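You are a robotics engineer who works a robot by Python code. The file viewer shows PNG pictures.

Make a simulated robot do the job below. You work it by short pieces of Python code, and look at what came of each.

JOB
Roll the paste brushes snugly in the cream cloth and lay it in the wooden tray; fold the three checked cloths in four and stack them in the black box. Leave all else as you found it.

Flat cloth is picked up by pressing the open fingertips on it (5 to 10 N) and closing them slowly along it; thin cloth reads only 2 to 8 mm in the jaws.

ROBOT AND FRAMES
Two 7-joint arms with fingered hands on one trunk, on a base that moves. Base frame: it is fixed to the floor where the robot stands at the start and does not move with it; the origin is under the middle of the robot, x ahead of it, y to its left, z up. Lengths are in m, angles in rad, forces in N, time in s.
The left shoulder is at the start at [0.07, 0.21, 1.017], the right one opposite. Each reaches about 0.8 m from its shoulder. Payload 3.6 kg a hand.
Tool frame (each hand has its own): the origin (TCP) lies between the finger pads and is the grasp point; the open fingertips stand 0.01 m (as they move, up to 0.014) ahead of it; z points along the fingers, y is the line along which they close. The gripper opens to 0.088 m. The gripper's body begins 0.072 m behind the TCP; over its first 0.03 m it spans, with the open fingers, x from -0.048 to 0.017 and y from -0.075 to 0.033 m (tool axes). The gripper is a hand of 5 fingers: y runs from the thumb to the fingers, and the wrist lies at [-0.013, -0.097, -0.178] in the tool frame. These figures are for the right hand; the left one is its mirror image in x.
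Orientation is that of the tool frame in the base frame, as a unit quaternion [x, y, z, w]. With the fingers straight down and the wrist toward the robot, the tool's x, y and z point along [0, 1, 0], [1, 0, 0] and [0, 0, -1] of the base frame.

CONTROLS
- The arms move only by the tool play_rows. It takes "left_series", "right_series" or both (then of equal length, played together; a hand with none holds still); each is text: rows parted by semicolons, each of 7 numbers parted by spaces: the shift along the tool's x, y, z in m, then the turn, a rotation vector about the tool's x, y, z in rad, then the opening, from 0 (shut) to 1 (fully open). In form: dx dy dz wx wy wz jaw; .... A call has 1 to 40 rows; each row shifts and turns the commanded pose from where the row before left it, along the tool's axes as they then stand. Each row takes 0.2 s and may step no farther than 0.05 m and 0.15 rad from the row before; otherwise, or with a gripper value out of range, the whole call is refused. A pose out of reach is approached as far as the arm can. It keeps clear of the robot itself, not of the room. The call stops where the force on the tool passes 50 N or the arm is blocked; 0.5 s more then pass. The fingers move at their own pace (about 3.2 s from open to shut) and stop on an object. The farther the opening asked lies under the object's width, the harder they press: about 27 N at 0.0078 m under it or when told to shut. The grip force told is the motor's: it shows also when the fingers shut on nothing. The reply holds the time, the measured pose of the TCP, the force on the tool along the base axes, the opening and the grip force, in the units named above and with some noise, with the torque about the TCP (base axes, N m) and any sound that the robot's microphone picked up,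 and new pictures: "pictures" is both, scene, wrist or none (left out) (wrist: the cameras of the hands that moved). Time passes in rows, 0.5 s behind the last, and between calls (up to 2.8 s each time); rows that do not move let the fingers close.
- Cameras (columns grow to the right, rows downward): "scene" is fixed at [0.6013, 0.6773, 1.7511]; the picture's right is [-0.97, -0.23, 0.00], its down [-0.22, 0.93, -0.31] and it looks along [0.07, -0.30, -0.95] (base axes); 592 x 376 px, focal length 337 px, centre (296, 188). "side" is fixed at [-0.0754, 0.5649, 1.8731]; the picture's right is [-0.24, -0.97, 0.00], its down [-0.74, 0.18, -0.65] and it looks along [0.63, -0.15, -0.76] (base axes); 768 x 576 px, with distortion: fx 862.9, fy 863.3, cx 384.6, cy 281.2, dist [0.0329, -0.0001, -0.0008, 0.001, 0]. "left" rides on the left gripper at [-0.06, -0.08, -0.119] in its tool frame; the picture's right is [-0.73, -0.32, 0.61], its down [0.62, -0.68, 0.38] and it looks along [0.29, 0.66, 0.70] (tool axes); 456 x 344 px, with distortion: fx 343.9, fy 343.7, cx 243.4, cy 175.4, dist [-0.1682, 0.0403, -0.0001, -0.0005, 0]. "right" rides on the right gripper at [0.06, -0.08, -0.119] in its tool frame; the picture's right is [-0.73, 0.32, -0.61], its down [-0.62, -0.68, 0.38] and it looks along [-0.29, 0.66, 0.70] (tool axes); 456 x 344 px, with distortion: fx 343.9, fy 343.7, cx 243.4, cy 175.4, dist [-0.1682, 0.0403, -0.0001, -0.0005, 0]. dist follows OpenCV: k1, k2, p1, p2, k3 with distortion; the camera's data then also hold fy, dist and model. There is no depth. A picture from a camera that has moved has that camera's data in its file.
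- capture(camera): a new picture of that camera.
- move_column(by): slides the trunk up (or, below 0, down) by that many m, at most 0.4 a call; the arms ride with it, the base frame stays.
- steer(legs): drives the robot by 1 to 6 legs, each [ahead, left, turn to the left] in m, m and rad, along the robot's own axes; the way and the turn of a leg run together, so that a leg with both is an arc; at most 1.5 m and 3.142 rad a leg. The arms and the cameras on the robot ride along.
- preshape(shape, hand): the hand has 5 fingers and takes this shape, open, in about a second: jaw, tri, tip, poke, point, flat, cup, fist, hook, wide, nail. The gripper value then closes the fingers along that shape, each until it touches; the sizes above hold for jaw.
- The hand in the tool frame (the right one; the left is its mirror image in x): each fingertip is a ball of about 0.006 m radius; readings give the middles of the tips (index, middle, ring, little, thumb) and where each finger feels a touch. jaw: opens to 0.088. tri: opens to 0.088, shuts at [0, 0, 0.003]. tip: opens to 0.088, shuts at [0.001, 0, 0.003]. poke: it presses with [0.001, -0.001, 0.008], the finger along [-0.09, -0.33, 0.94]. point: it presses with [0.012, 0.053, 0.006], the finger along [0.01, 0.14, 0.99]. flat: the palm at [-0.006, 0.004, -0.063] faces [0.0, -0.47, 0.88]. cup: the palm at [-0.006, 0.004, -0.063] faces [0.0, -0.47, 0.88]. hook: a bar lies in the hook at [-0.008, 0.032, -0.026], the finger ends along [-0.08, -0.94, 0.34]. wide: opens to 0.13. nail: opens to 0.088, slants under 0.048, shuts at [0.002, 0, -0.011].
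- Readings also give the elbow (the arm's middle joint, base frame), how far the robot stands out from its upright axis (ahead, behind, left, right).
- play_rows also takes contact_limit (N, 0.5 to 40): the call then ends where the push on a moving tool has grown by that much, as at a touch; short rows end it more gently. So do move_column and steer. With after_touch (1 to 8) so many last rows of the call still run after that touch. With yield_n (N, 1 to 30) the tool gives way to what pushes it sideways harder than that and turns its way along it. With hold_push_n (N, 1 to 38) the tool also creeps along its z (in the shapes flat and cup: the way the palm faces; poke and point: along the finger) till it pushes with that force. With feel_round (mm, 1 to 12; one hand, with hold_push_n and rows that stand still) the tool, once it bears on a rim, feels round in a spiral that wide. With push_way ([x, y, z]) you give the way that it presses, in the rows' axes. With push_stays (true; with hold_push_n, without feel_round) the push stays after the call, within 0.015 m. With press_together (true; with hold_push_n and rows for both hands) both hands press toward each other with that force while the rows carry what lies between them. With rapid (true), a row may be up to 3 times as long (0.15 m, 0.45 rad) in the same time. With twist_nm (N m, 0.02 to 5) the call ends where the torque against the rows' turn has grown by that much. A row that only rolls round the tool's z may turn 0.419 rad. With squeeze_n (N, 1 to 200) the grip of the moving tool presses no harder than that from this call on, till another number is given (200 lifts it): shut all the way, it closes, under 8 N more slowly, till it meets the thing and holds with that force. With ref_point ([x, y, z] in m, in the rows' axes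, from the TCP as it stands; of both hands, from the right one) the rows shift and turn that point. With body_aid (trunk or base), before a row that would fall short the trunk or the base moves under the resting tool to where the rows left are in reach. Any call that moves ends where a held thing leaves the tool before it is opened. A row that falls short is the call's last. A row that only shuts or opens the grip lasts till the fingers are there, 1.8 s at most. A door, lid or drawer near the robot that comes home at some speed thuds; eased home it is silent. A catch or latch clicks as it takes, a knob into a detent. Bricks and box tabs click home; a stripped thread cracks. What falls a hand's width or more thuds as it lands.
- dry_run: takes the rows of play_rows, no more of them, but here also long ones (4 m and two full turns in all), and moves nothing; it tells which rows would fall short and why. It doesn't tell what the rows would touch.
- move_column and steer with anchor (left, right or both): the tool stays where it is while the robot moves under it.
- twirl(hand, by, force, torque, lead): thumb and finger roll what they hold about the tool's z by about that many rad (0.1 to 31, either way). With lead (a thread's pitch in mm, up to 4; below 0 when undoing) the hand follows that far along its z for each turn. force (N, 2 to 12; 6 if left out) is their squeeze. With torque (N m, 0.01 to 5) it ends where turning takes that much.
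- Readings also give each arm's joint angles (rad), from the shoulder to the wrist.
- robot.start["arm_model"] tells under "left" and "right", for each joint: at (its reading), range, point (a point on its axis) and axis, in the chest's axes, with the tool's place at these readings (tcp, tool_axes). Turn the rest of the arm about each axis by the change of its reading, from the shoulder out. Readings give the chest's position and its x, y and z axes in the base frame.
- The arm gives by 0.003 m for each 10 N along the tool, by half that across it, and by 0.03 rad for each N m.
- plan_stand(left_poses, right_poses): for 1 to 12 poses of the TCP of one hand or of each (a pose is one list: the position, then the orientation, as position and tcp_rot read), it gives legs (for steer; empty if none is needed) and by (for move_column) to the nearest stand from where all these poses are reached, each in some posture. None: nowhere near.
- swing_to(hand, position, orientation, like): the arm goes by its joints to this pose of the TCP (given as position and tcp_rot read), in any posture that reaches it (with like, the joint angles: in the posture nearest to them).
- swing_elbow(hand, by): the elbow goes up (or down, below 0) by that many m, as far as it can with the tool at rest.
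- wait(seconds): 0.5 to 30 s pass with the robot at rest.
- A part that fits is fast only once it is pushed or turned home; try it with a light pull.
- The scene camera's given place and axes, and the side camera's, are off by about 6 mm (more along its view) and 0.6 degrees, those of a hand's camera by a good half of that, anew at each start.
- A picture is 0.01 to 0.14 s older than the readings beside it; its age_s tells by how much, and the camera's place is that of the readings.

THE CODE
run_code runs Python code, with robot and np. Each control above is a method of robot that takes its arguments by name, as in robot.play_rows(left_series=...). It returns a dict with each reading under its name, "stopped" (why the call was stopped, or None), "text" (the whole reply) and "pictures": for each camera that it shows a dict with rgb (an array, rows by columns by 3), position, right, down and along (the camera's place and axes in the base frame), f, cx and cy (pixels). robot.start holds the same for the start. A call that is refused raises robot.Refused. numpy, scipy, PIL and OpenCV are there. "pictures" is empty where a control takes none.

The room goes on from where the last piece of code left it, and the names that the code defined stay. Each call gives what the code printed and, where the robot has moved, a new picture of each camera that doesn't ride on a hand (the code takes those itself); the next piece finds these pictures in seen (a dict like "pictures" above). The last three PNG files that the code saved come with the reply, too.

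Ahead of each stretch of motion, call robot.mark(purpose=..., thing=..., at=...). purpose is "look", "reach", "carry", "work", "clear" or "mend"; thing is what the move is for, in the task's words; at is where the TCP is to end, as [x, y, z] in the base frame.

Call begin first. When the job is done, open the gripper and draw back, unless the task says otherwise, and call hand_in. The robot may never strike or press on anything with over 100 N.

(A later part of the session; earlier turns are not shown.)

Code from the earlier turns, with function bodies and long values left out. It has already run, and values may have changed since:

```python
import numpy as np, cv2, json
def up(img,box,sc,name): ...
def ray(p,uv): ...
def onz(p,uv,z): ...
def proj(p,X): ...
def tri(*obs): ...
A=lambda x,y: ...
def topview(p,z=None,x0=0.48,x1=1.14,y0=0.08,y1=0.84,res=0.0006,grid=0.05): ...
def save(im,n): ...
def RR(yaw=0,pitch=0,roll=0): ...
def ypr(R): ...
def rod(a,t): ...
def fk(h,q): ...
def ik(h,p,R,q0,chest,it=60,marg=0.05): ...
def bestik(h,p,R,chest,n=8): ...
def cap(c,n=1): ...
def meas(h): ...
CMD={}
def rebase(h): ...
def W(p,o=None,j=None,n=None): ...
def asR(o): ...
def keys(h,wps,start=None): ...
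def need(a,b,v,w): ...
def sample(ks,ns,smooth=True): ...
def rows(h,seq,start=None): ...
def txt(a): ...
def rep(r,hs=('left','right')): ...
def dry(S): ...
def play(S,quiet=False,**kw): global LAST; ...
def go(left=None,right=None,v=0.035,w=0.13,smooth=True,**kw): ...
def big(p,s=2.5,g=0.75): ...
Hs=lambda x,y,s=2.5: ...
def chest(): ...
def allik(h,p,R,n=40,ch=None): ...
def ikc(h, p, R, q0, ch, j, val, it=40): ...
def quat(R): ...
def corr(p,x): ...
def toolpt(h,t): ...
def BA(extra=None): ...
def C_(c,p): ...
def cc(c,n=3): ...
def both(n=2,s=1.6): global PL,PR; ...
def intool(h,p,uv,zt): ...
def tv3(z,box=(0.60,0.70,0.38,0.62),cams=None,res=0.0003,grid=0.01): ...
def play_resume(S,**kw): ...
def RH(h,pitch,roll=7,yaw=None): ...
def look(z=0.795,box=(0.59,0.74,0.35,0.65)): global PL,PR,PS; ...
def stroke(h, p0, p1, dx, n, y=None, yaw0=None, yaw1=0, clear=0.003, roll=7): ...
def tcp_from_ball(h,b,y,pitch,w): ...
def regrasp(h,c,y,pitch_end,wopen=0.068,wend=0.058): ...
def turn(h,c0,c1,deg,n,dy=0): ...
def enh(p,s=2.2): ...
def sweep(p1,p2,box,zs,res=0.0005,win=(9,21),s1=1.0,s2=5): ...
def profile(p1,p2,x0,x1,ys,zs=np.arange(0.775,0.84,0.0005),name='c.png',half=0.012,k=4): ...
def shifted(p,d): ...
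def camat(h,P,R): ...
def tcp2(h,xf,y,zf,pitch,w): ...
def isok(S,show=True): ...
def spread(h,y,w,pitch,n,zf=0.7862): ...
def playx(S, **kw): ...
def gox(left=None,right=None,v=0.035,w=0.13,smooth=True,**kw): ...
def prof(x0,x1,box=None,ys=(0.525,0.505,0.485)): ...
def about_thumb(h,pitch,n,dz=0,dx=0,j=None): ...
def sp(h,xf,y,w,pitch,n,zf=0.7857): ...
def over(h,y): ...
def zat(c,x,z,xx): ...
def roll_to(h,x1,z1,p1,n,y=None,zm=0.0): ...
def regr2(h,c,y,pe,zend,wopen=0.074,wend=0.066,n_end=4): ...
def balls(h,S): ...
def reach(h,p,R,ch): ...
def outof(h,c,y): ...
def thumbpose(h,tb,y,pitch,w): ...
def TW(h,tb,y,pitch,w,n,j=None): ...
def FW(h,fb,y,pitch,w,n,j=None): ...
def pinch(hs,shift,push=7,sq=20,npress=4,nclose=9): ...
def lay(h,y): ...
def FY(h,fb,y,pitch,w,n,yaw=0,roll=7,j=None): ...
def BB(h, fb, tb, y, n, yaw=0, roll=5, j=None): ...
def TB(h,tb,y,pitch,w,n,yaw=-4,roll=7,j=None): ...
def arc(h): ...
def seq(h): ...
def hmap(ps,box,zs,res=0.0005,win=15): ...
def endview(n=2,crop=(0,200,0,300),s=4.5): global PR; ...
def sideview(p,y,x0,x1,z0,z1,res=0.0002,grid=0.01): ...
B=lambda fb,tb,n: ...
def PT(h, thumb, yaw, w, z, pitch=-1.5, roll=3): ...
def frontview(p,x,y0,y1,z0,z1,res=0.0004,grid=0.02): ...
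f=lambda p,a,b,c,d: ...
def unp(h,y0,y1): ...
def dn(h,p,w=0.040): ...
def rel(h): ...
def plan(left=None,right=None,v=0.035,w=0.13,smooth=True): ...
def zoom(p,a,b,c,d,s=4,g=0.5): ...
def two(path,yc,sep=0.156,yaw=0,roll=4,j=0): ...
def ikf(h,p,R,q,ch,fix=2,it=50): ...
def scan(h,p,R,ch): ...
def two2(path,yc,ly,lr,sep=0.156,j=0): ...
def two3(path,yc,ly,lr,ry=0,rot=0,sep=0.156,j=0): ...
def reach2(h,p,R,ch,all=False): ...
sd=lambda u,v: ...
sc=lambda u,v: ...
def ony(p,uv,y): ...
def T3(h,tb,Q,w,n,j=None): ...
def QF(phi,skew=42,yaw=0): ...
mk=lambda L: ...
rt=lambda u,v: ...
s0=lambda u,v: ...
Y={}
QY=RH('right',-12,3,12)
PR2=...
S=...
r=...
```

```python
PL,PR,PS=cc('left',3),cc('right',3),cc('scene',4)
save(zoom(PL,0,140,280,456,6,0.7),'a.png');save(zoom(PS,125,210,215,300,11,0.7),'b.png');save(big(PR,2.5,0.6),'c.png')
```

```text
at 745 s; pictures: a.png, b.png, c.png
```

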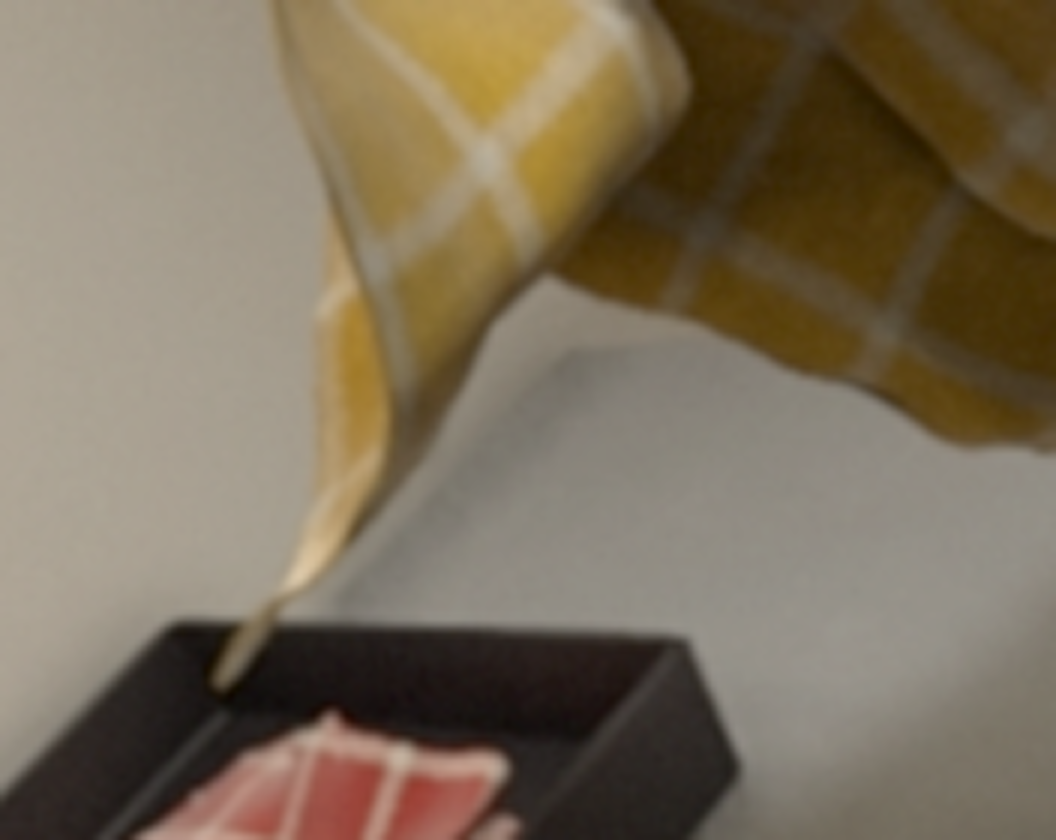

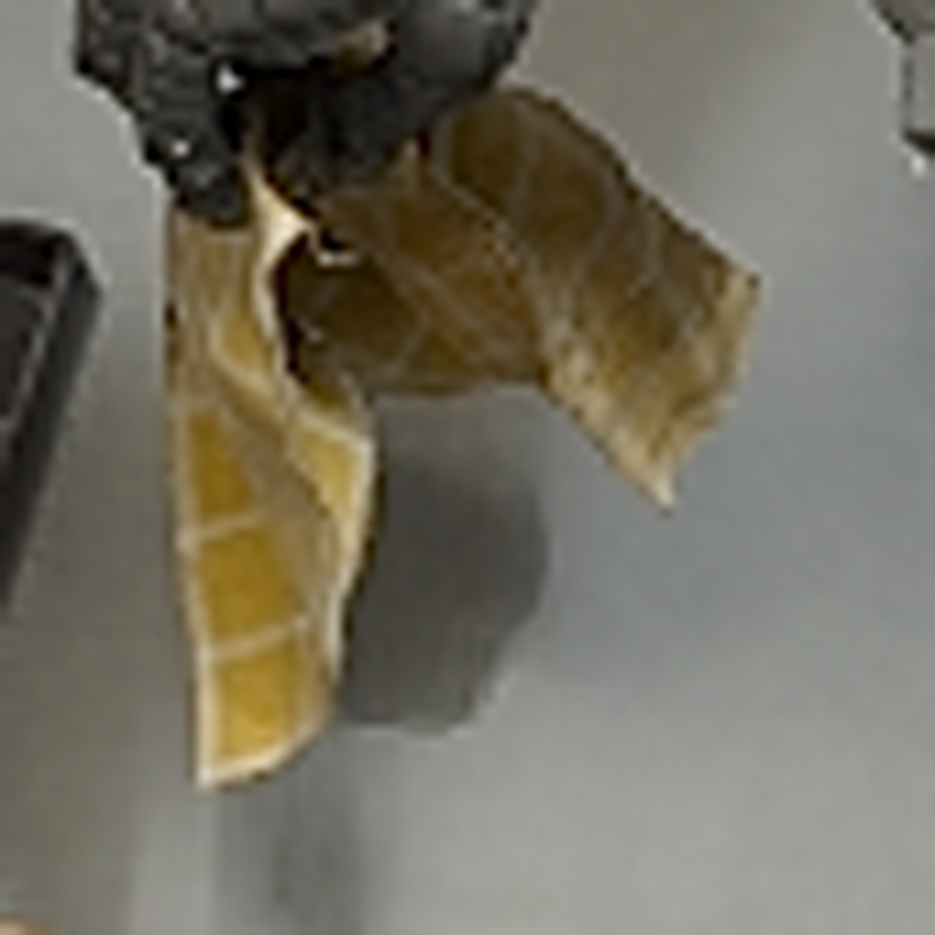

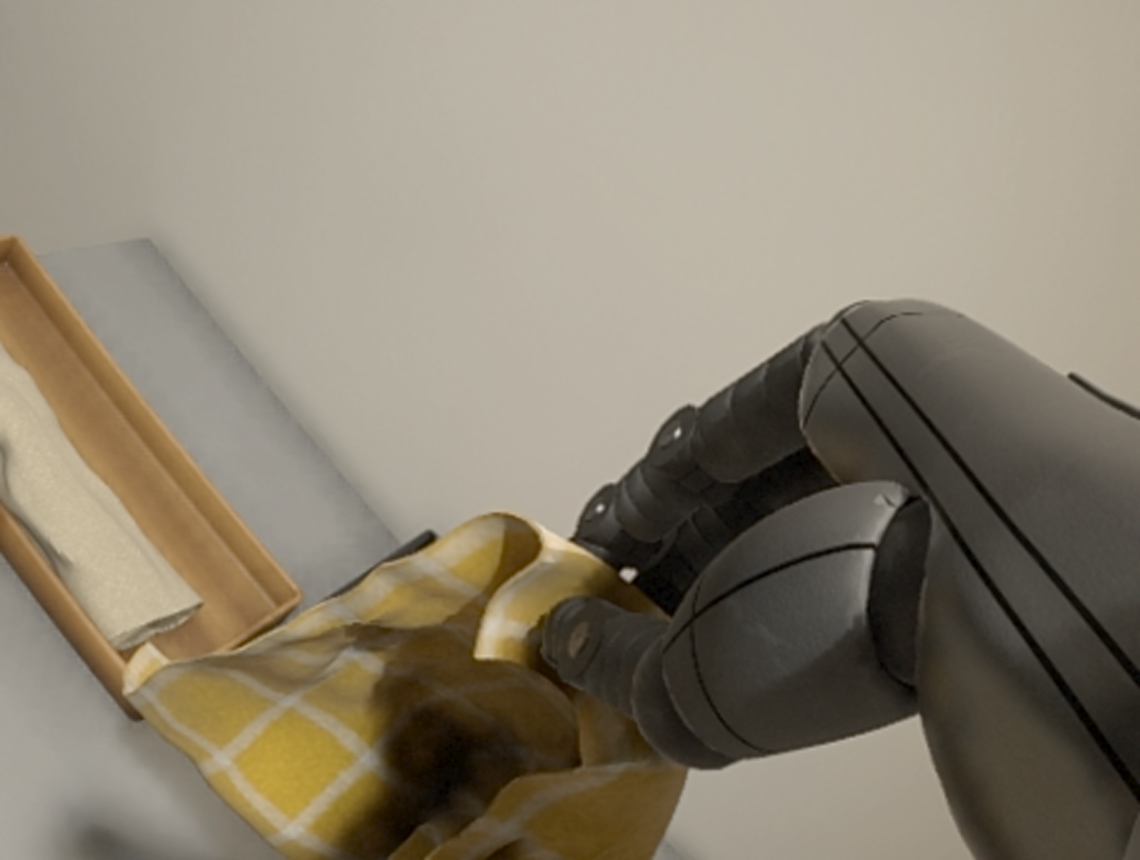

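```python
lf=lambda u,v:(PL,(280+u/6-0.42,v/6-0.42));sc=lambda u,v:(PS,(215+u/11-0.45,125+v/11-0.45));rt=lambda u,v:(PR,(u/2.5-0.3,v/2.5-0.3))
F=dict(tip=[lf(218,688),sc(205,782),rt(150,648)],tip2=[lf(218,688),sc(205,782)],l1=[sc(203,662),lf(295,575)],l2=[sc(188,543),lf(325,312)],l2b=[sc(188,543),lf(325,470)],e1=[sc(320,715),rt(130,690)],e1b=[sc(320,715),lf(300,585)],bend=[sc(368,440),lf(650,110)])
for n,o in F.items():
    X,e=tri(*o);Y[n]=X;print(n,X.round(4),round(e,4),round(np.linalg.norm(X-CMD['right'][0]),3))
print(PL['position'],PS['position'],PR['position'])
```

```text
tip [0.806  0.4752 0.9617] 0.0007 0.186
tip2 [0.8056 0.4754 0.962 ] 0.0006 0.186
l1 [0.8158 0.4493 0.9591] 0.0025 0.181
l2 [0.8195 0.4269 0.9805] 0.0005 0.157
l2b [0.8286 0.4247 0.9592] 0.005 0.179
e1 [0.7784 0.4616 0.9888] 0.0001 0.154
e1b [0.786  0.464  0.9735] 0.0077 0.169
bend [0.7866 0.3964 0.985 ] 0.0001 0.145
[0.6211 0.5896 1.0681] [0.6013 0.6732 1.7483] [0.6577 0.4167 1.2295]
at 745 s; pictures: none, as the robot has not moved
```

```python
Lp={'P0':(378,265),'P1':(490,165),'P2':(615,25),'hemR':(402,405),'hem1':(537,262),'hem2':(658,112)}
Rp={'a':(135,692),'b':(215,765),'c':(295,700),'d':(290,832),'e':(378,765),'f':(355,655),'g':(200,668)}
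for n,l in Lp.items():
    print(n,[(k,tri(lf(*l),rt(*v))[0].round(3).tolist(),round(tri(lf(*l),rt(*v))[1]*1000,1)) for k,v in Rp.items() if tri(lf(*l),rt(*v))[1]<0.003])
Sp={'s1':(320,715),'s2':(335,620),'s3':(345,540),'s4':(368,440),'s5':(295,430),'s6':(312,620),'s7':(345,590)}
for n,l in Lp.items():
    print(n,[(k,tri(lf(*l),sc(*v))[0].round(3).tolist(),round(tri(lf(*l),sc(*v))[1]*1000,1)) for k,v in Sp.items() if tri(lf(*l),sc(*v))[1]<0.003])
```

```text
P0 [('a', [0.772, 0.458, 1.002], np.float64(0.6)), ('e', [0.84, 0.397, 0.971], np.float64(0.6))]
P1 [('b', [0.78, 0.43, 0.997], np.float64(0.2))]
P2 [('d', [0.783, 0.402, 0.998], np.float64(0.7))]
hemR [('a', [0.778, 0.459, 0.987], np.float64(2.0)), ('e', [0.855, 0.394, 0.946], np.float64(1.4))]
hem1 [('b', [0.784, 0.429, 0.985], np.float64(2.3))]
hem2 []
P0 [('s6', [0.785, 0.444, 0.995], np.float64(1.1))]
P1 [('s3', [0.784, 0.425, 0.995], np.float64(1.4)), ('s7', [0.778, 0.435, 0.998], np.float64(1.6))]
P2 [('s4', [0.783, 0.401, 0.997], np.float64(0.3))]
hemR [('s1', [0.778, 0.459, 0.986], np.float64(1.7))]
hem1 [('s3', [0.787, 0.42, 0.981], np.float64(1.8)), ('s7', [0.781, 0.431, 0.985], np.float64(1.2))]
hem2 [('s4', [0.787, 0.396, 0.984], np.float64(0.2))]
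at 745 s; pictures: none, as the robot has not moved
```

```python
def QYZ(y,z):
    y=np.array(y,float);y/=np.linalg.norm(y);z=np.array(z,float);z-=y*(y@z);z/=np.linalg.norm(z);return np.c_[np.cross(y,z),y,z]
QG=QYZ([0.84,0.54,0.06],[0.50,-0.73,-0.46]);pG=np.array([0.784,0.4375,1.010]);print(ypr(QG))
robot.mark(purpose='reach',thing='yellow checked cloth: second corner',at=list(pG))
S=plan(left=[W(pG-0.055*QG[:,2],QG,0.55,9)])
S2=plan(left=[W(pG-0.055*QG[:,2],QG,0.55,9),W(pG,QG,0.55,4)])
if isok(S2):
    r=play(S)
    PL,PR,PS=cc('left',2),cc('right',2),cc('scene',2)
    im=big(PL,2.5,0.65)
    for X,c in [(pG,(255,0,0)),(pG+0.03*QG[:,1],(0,255,0)),(pG-0.03*QG[:,1],(0,0,255)),([0.772,0.458,1.002],(0,255,255)),([0.806,0.475,0.962],(255,0,255))]:
        cv2.circle(im,tuple((proj(PL,X)*2.5).astype(int).tolist()),6,c,2)
    save(im,'a.png');save(zoom(PS,125,230,205,310,9,0.7),'b.png');save(big(PR,2,0.6),'c.png')
```

```text
[ 32.7352  -3.4384 -62.4841]
t 747.6 stopped None {'chest position': [0.3032, 0.4743, 1.3774]}
  left [0.7569 0.4769 1.0352] ypr [ 32.8  -3.5 -62.5] err mm [ 0.6 -0.8 -0.2] F [4.3, -0.7, -3.6] w 0.0477 g 0.1 q [-0.22  0.11 -0.5   2.01 -0.44 -0.58  1.66] el [0.328, 0.704, 1.073] {"left joints allow a turn about the tool's z of": [5.236, -0.524]}
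at 748 s; pictures: scene, side, a.png, b.png, c.png
```

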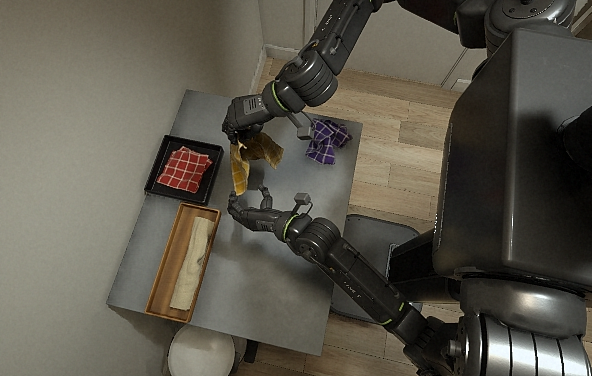

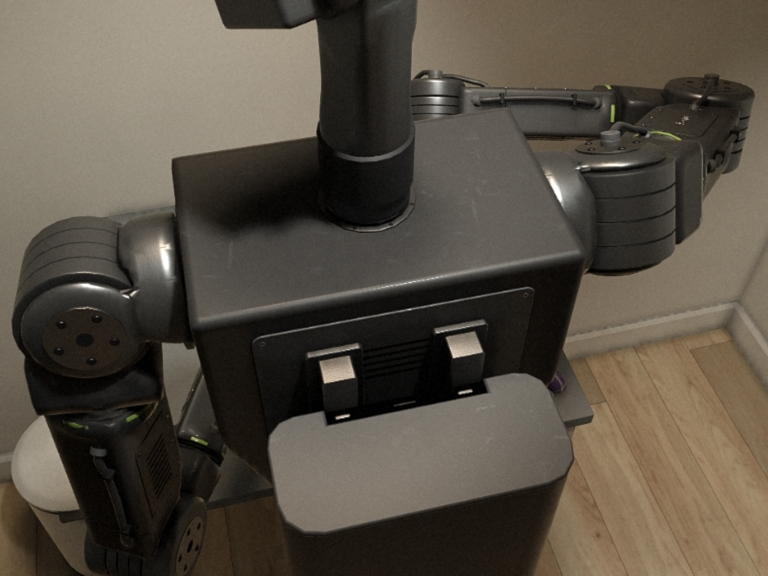

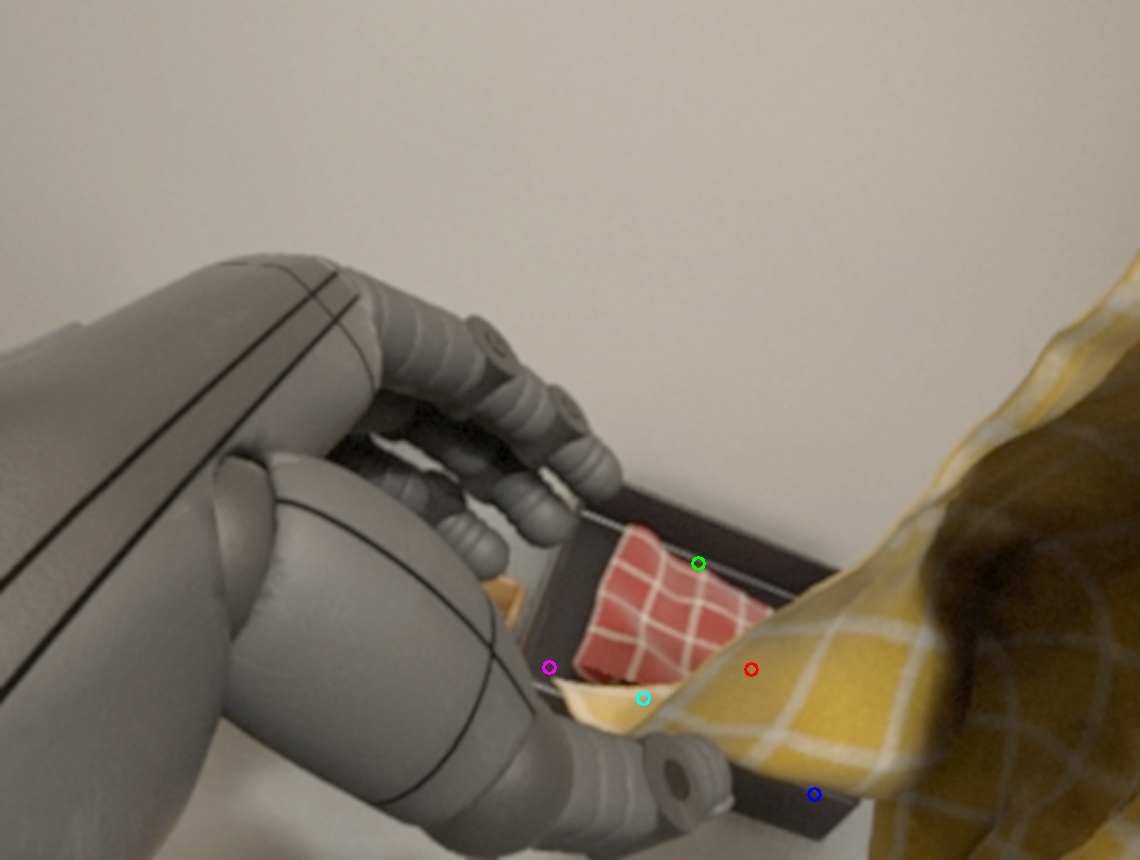

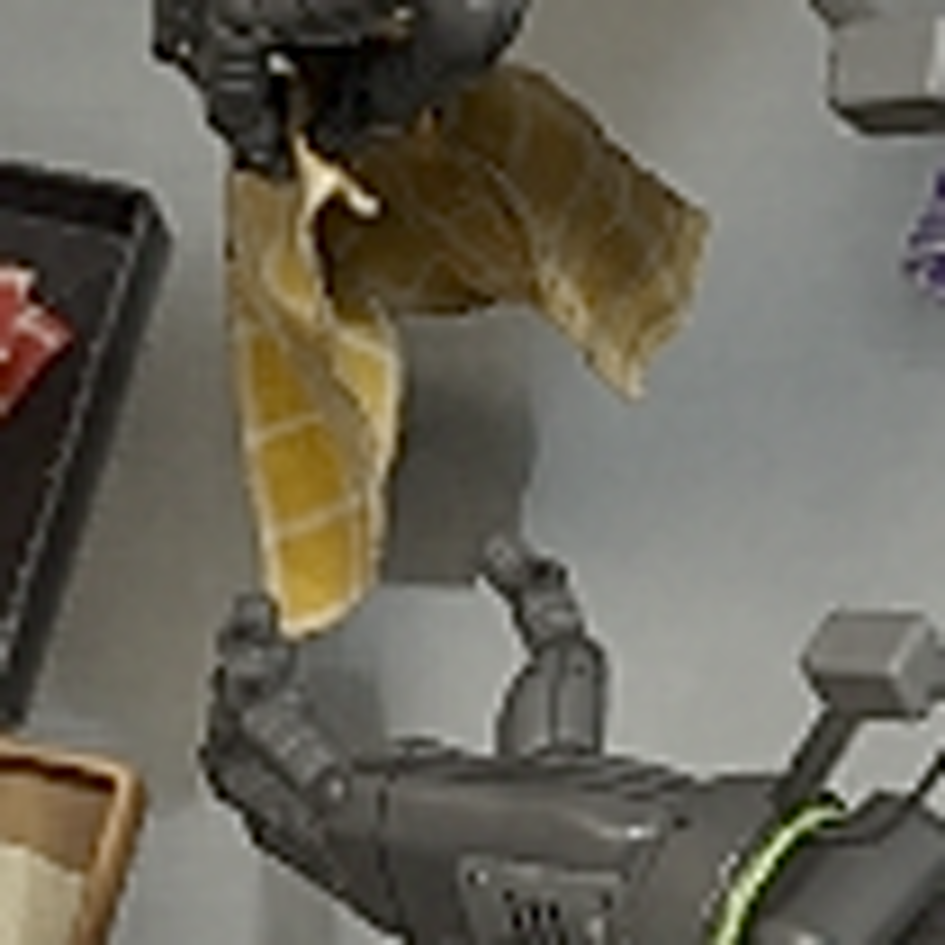

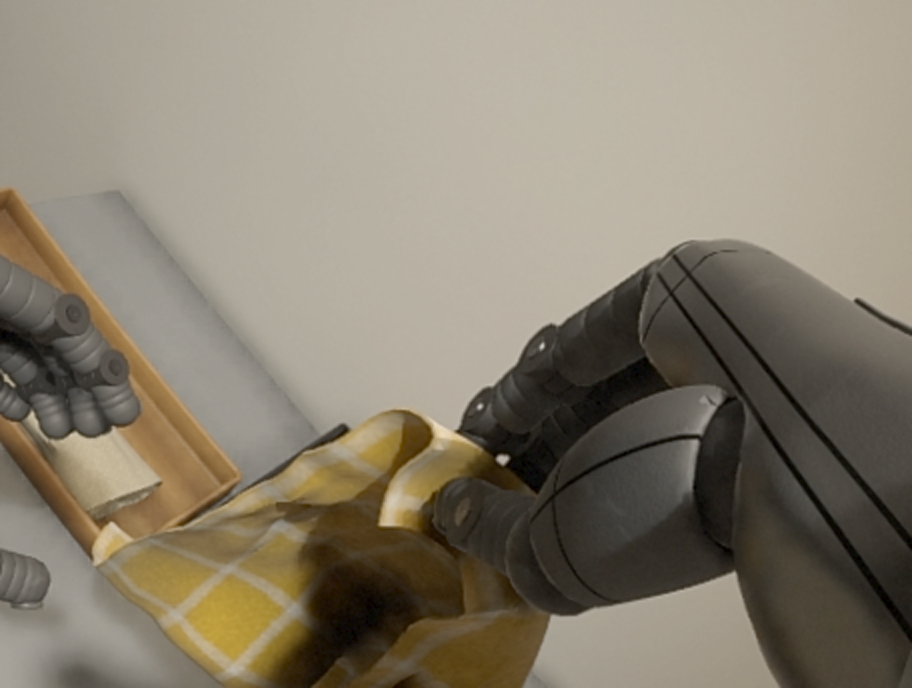

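```python
pG=np.array([0.786,0.428,1.003])
S=plan(left=[W(pG,QG,0.5,5),W(pG,QG,0,7),W(pG,QG,0,1)],smooth=False)
if isok(S):
    r=playx(S,squeeze_n=14);print(r['left_fingertips'])
    PL,PR,PS=cc('left',2),cc('right',2),cc('scene',2)
    save(big(PL,2.5,0.65),'a.png');save(zoom(PS,125,230,205,310,9,0.7),'b.png');save(big(PR,2,0.6),'c.png')
```

```text
t 753.5 stopped None {'chest position': [0.3034, 0.474, 1.3767]}
  left [0.7865 0.4274 1.0033] ypr [ 32.7  -3.5 -62.6] err mm [ 0.5 -0.6  0.3] F [4.4, -0.1, -3.1] w 0.0023 g 14.3 q [-0.1   0.   -0.57  1.76 -0.63 -0.52  1.83] el [0.366, 0.671, 1.069] {'left_mean force': [4.44, -0.13, -3.0], "left joints allow a turn about the tool's z of": [5.236, -0.524]}
[[-0.0045, 0.0092, 0.0041], [0.0104, 0.0049, 0.0014], [0.023, 0.0029, 0.0015], [0.0346, 0.0048, -0.0101], [-0.0013, -0.0003, 0.0007]]
at 755 s; pictures: scene, side, a.png, b.png, c.png
```

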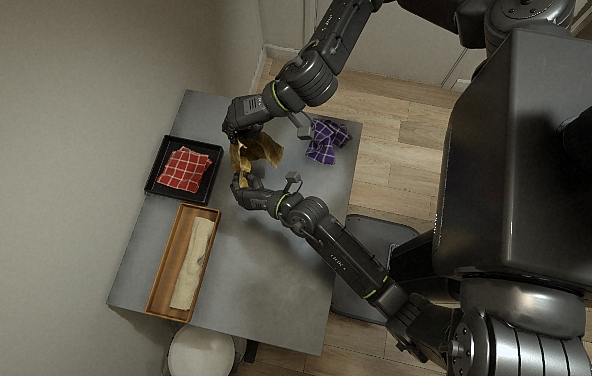

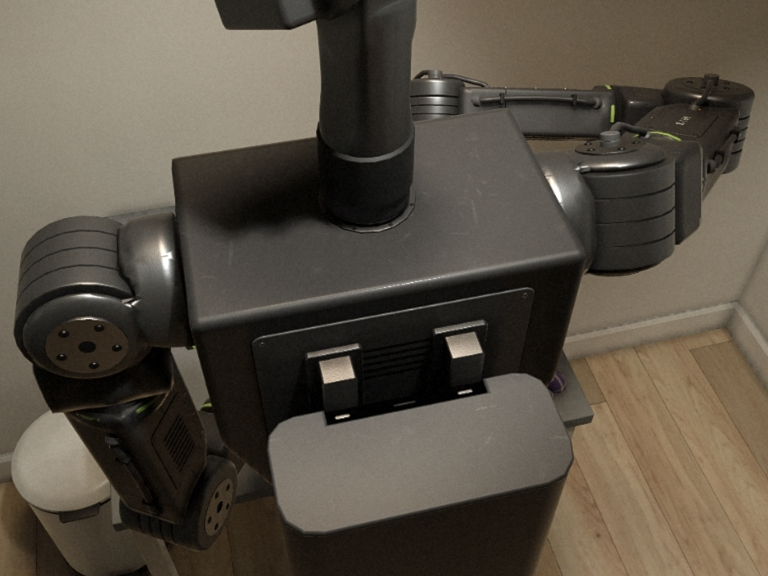

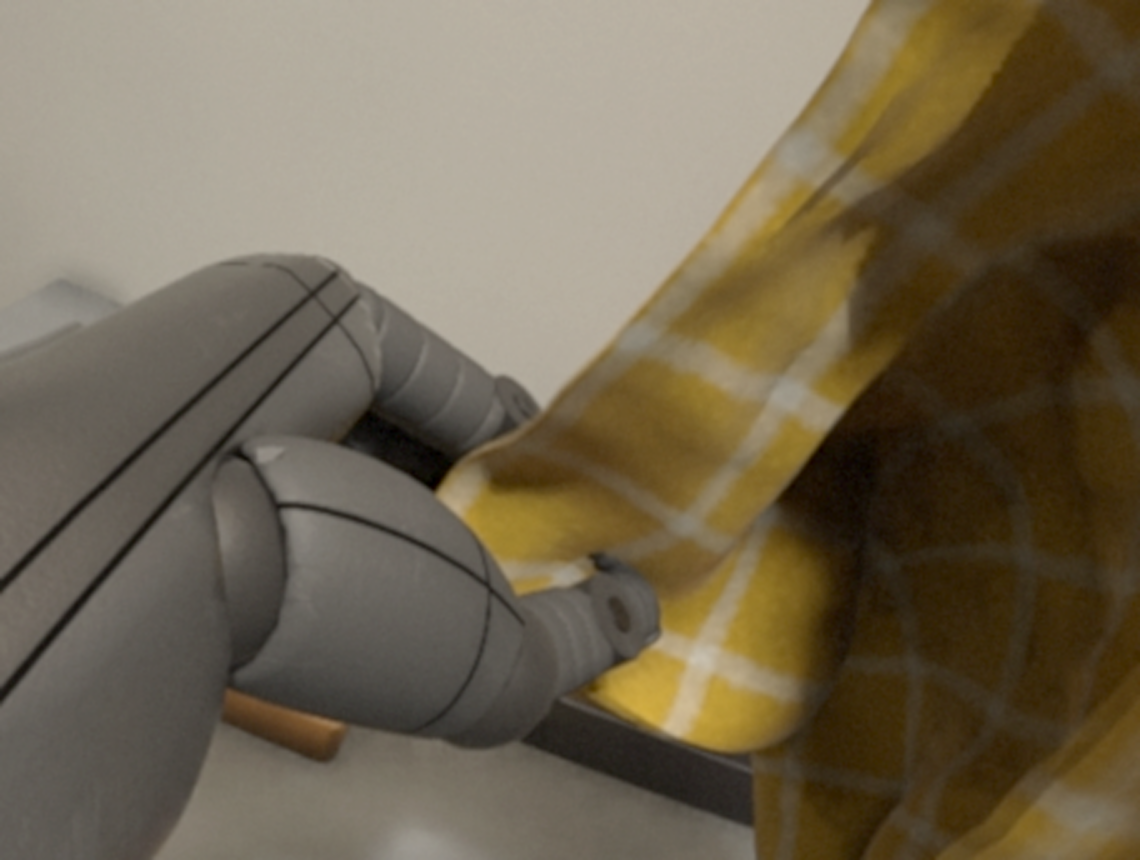

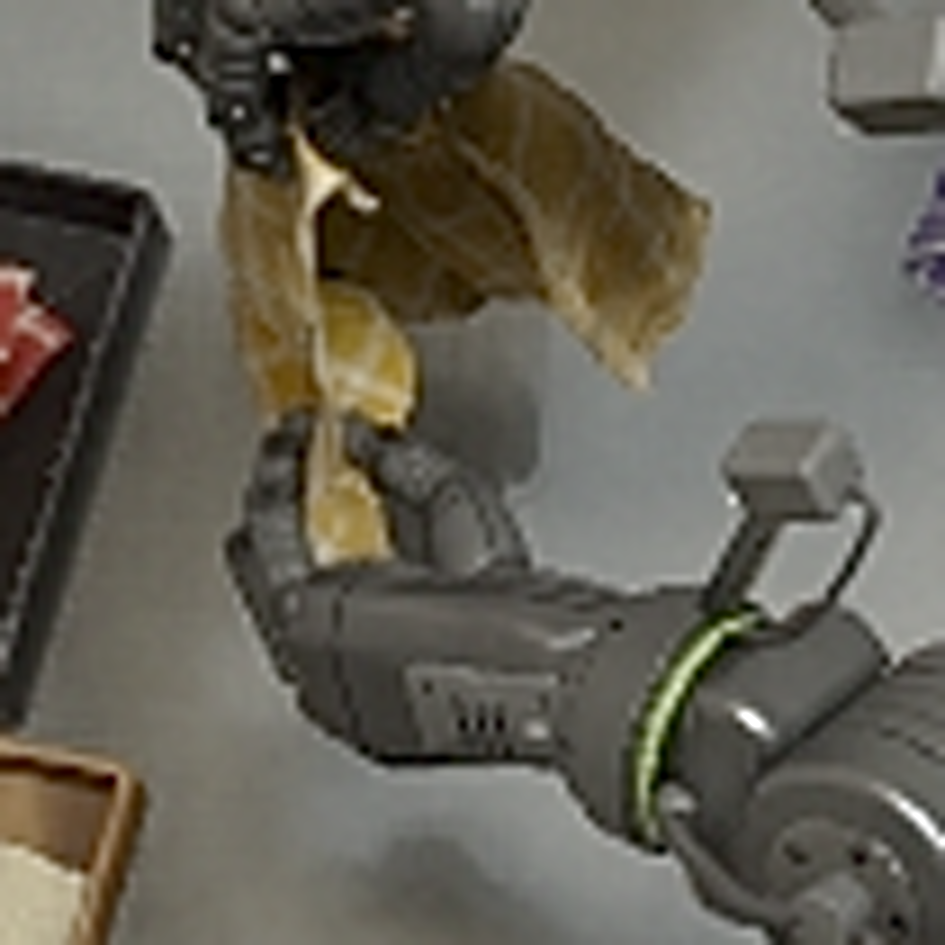

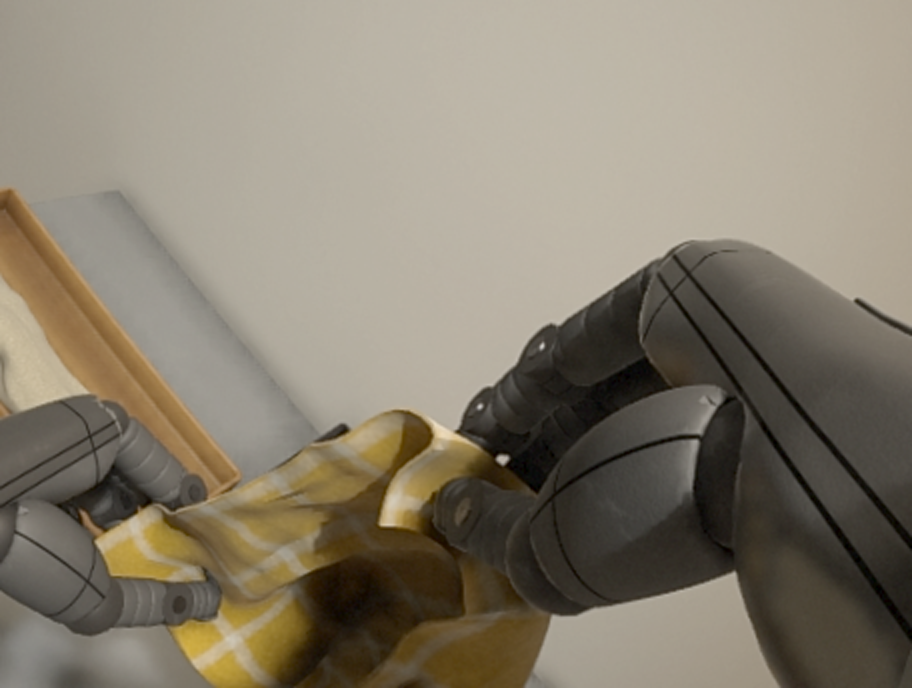

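```python
robot.mark(purpose='work',thing='yellow checked cloth: spread it',at=[0.80,0.45,1.04])
L=[];R_=[]
for t,n in zip((0.33,0.66,1.0),(4,4,4)):
    a=np.radians(12.5+(90-12.5)*t);d=0.130+0.006*t;c=np.array([0.783,0.4134,1.0664])*(1-t)+np.array([0.80,0.455,1.04])*t
    u=np.array([0.05*(1-t),np.sin(a),-np.cos(a)])*d/2
    L.append(W(c+u,RH('left',-3.5,62.5+(18-62.5)*t,32.7+(5-32.7)*t),0,n));R_.append(W(c-u,RH('right',-16+12*t,3+7*t,20),0,n))
S=plan(left=L,right=R_)
if isok(S):
    r=play(S)
    PL,PR,PS=cc('left',2),cc('right',2),cc('scene',2)
    save(np.hstack([big(PL,1.7),big(PR,1.7)]),'a.png');save(zoom(PS,100,260,170,330,6,0.7),'b.png')
    save(np.hstack([frontview(PL,0.80,0.30,0.62,0.78,1.08,0.0005),frontview(PR,0.80,0.30,0.62,0.78,1.08,0.0005)]),'c.png')
```

```text
t 758.0 stopped None {'chest position': [0.3042, 0.4746, 1.377]}
  left [0.8003 0.5226 1.0399] ypr [  5.   -3.6 -18. ] err mm [ 0.3 -0.4 -0.1] F [-0.1, -4.5, -1.5] w 0.0019 g 14.2 q [ 0.43  0.47 -0.82  1.99  0.18 -1.29  1.14] el [0.51, 0.803, 1.128] {"left joints allow a turn about the tool's z of": [3.84, -0.175]}
  right [0.7998 0.3863 1.0399] ypr [20.  -4.2 10.2] err mm [-0.2 -0.7 -0.1] F [0.8, 4.1, 0.8] w 0.0036 g 14.1 q [ 0.98  0.82 -1.42  1.96  0.6  -0.87  1.04] el [0.563, 0.059, 1.252] {"right joints allow a turn about the tool's z of": [2.618, -0.524]}
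at 760 s; pictures: scene, side, a.png, b.png, c.png
```

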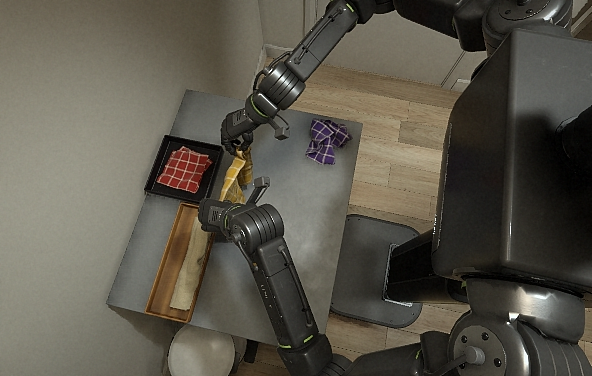

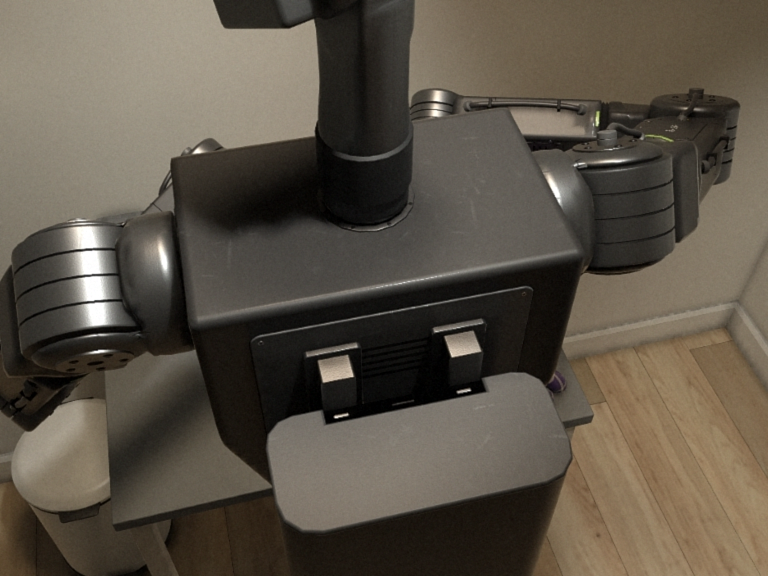

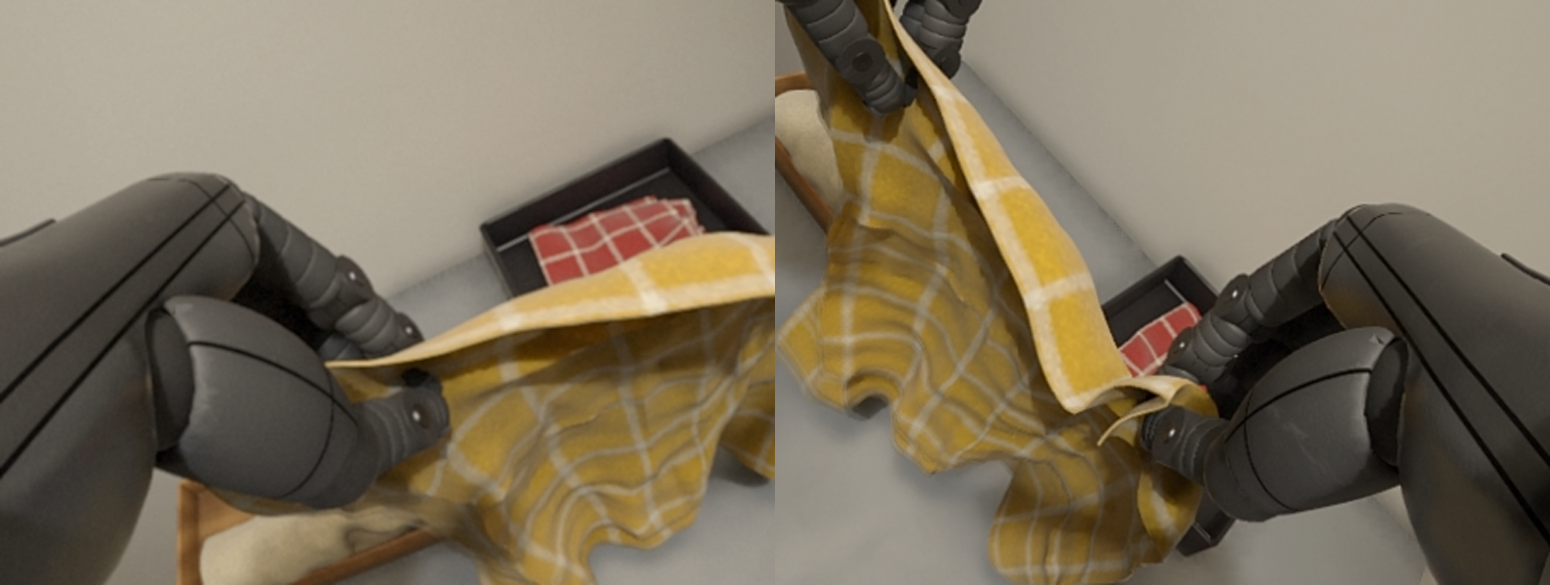

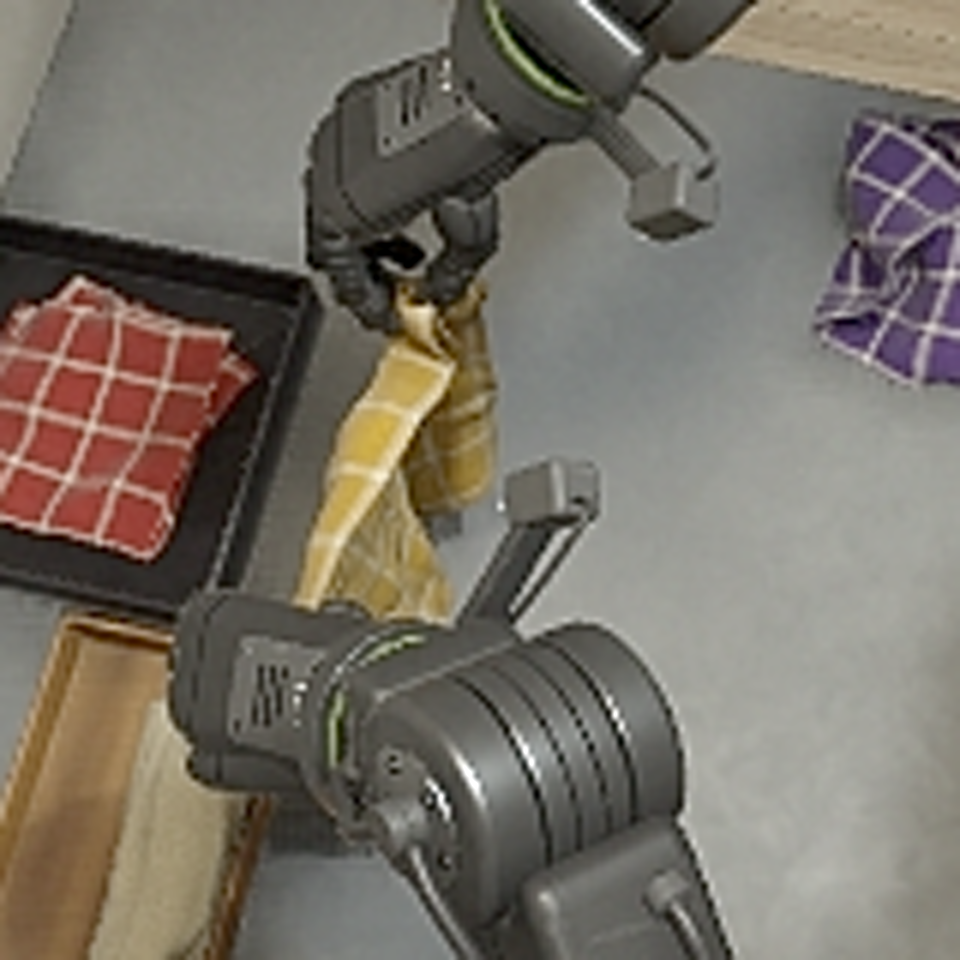

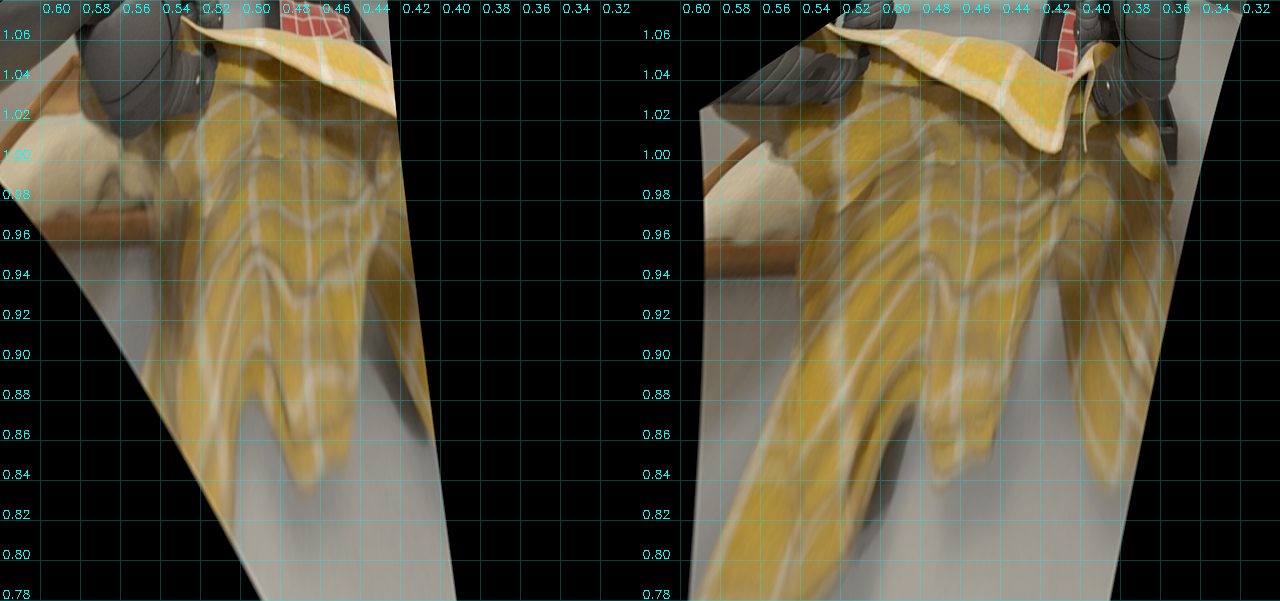

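```python
robot.mark(purpose='work',thing='yellow checked cloth: lay it out flat',at=[0.62,0.455,0.805])
pth=[(0.836,1.015,-4,3),(0.828,0.975,-6,2),(0.765,0.902,-11,4),(0.685,0.838,-16,5),(0.620,0.806,-18,5)]
S=plan(left=[W([x,0.521,z],RH('left',p,16,3),0,n) for x,z,p,n in pth],right=[W([x,0.389,z],RH('right',p,9,18),0,n) for x,z,p,n in pth])
if isok(S):
    r=play(S)
    PL,PR,PS=cc('left',2),cc('right',2),cc('scene',4)
    save(np.hstack([big(PL,1.7),big(PR,1.7)]),'a.png');save(zoom(PS,160,270,215,335,8,0.75),'b.png')
```

```text
t 764.2 stopped None {'chest position': [0.3017, 0.4747, 1.3768]}
  left [0.6207 0.5205 0.8054] ypr [  3.1 -18.1 -16. ] err mm [ 0.7 -0.5 -0.6] F [2.2, -1.0, -1.5] w 0.0019 g 14.0 q [-0.27  0.34 -0.83  1.56 -1.17 -0.59  1.84] el [0.313, 0.767, 1.086] {"left joints allow a turn about the tool's z of": [2.443, -1.222]}
  right [0.6195 0.3869 0.8056] ypr [ 18.2 -18.    8.8] err mm [-0.5 -2.1 -0.4] F [1.6, 0.0, 0.9] w 0.0036 g 13.5 q [-0.06  0.63 -1.09  1.62 -1.03 -0.48  1.77] el [0.366, 0.104, 1.114] {"right joints allow a turn about the tool's z of": [1.92, -4.887]}
at 764 s; pictures: scene, side, a.png, b.png
```

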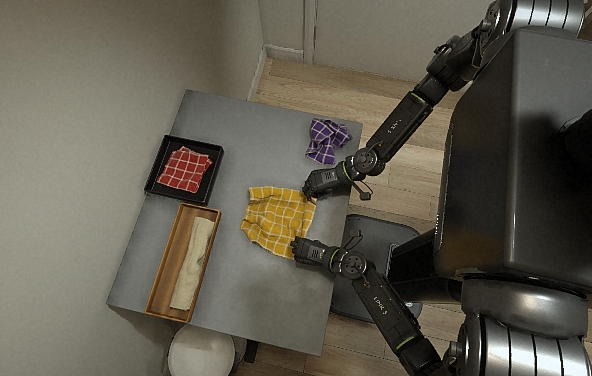

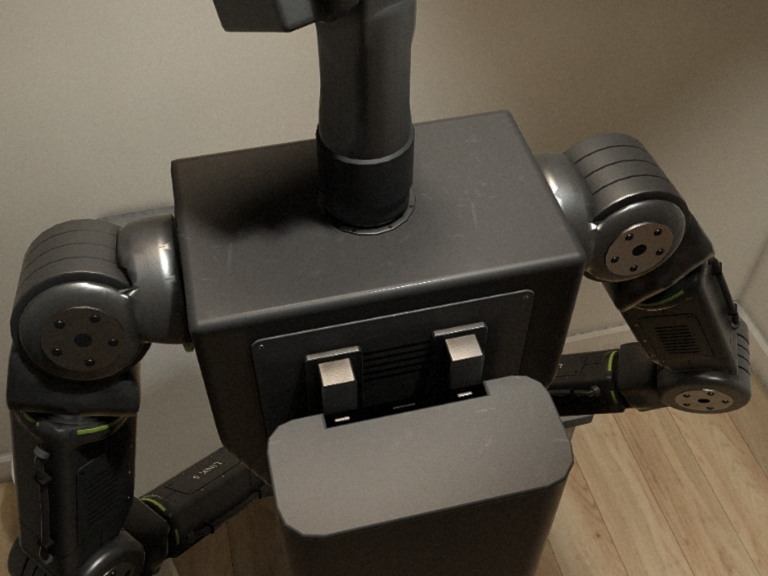

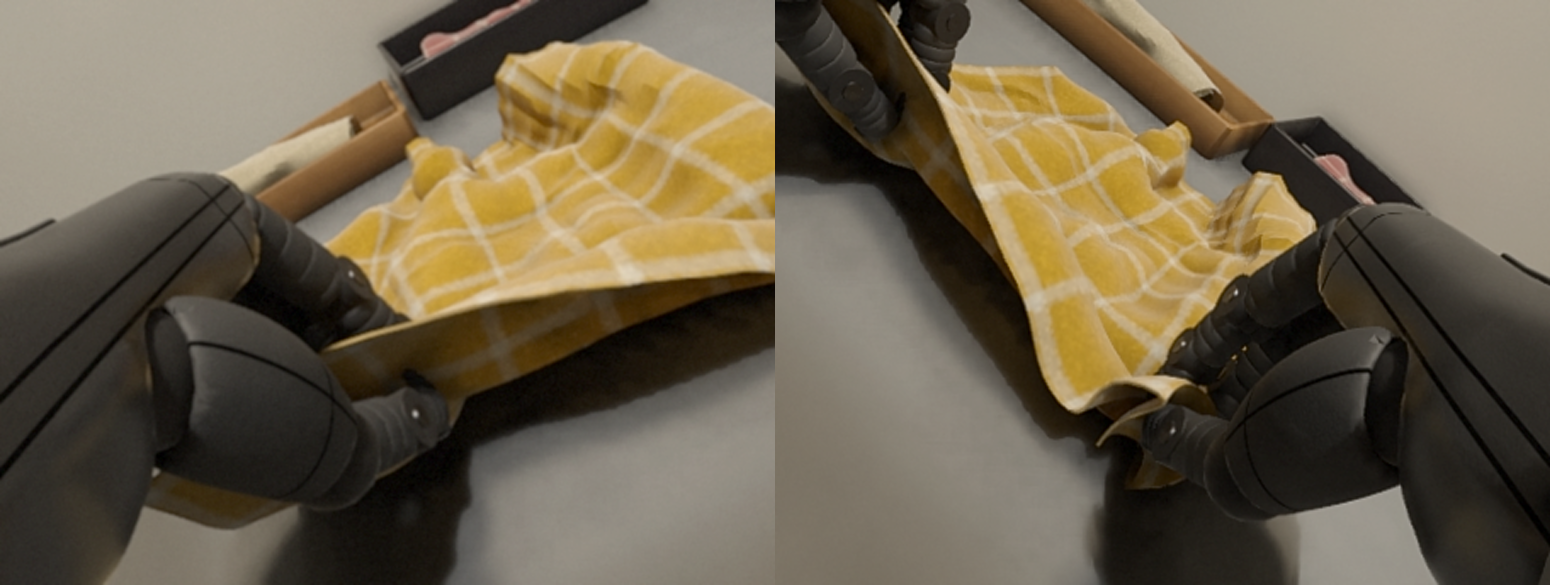

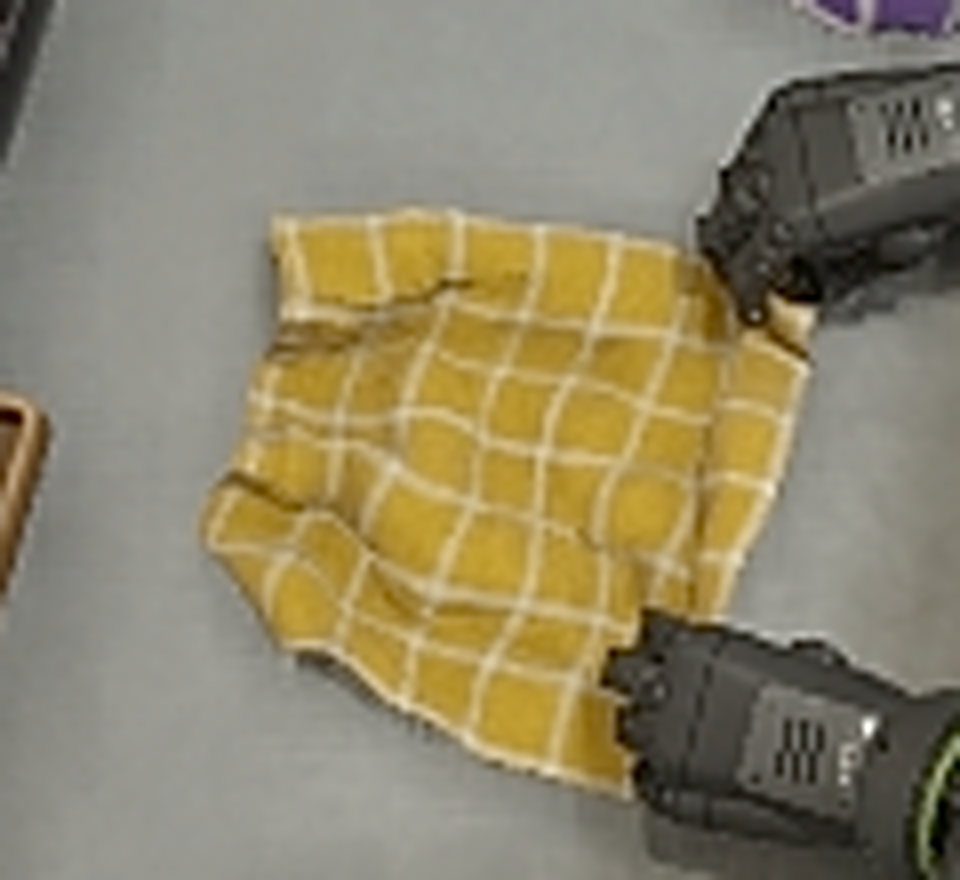

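```python
robot.mark(purpose='reach',thing='yellow checked cloth: far corners',at=[0.74,0.465,0.875])
pl,Rl=CMD['left'];pr,Rr=CMD['right']
S=plan(left=[W(pl+[-0.004,0,0.0],Rl,0.2,4),W(pl+[-0.022,0.003,0.006],Rl,0.3,2),W(pl+[-0.025,0.008,0.05],RH('left',-12,12,2),0.33,3),W([0.67,0.555,0.88],RH('left',-4,6,0),0.35,3),W([0.735,0.56,0.875],RH('left',-2,4,0),0.35,3)],
       right=[W(pr+[-0.004,0,0.0],Rr,0.25,4),W(pr+[-0.012,-0.003,0.008],Rr,0.35,2),W(pr+[-0.015,-0.008,0.05],RH('right',-12,7,12),0.35,3),W([0.67,0.365,0.88],RH('right',-4,5,4),0.35,3),W([0.735,0.365,0.875],RH('right',-2,4,0),0.35,3)])
if isok(S):
    r=playx(S)
    PL,PR,PS=cc('left',3),cc('right',3),cc('scene',4)
    save(big(PL,2.5,0.7),'a.png');save(big(PR,2.5,0.7),'b.png');save(np.hstack([topview(p,0.787,0.56,0.88,0.32,0.62,0.0005,0.02) for p in (PL,PR,PS)]),'c.png')
```

```text
t 768.8 stopped None {'chest position': [0.303, 0.4748, 1.3769]}
  left [0.7368 0.5589 0.8743] ypr [-0.  -2.  -3.8] err mm [ 1.8 -1.1 -0.7] F [0.1, 0.1, -0.3] w 0.0294 g 0.0 q [ 0.12  0.41 -0.83  1.74 -0.15 -1.03  1.01] el [0.428, 0.789, 1.092] {"left joints allow a turn about the tool's z of": [1.047, -0.873]}
  right [0.7342 0.3634 0.8747] ypr [-0.1 -1.9  3.9] err mm [-0.8 -1.6 -0.3] F [0.5, 0.0, -0.1] w 0.0298 g 0.1 q [ 0.3   0.6  -1.08  1.76 -0.07 -1.02  1.24] el [0.461, 0.112, 1.125] {"right joints allow a turn about the tool's z of": [0.873, -1.047]}
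at 769 s; pictures: scene, side, a.png, b.png, c.png
```

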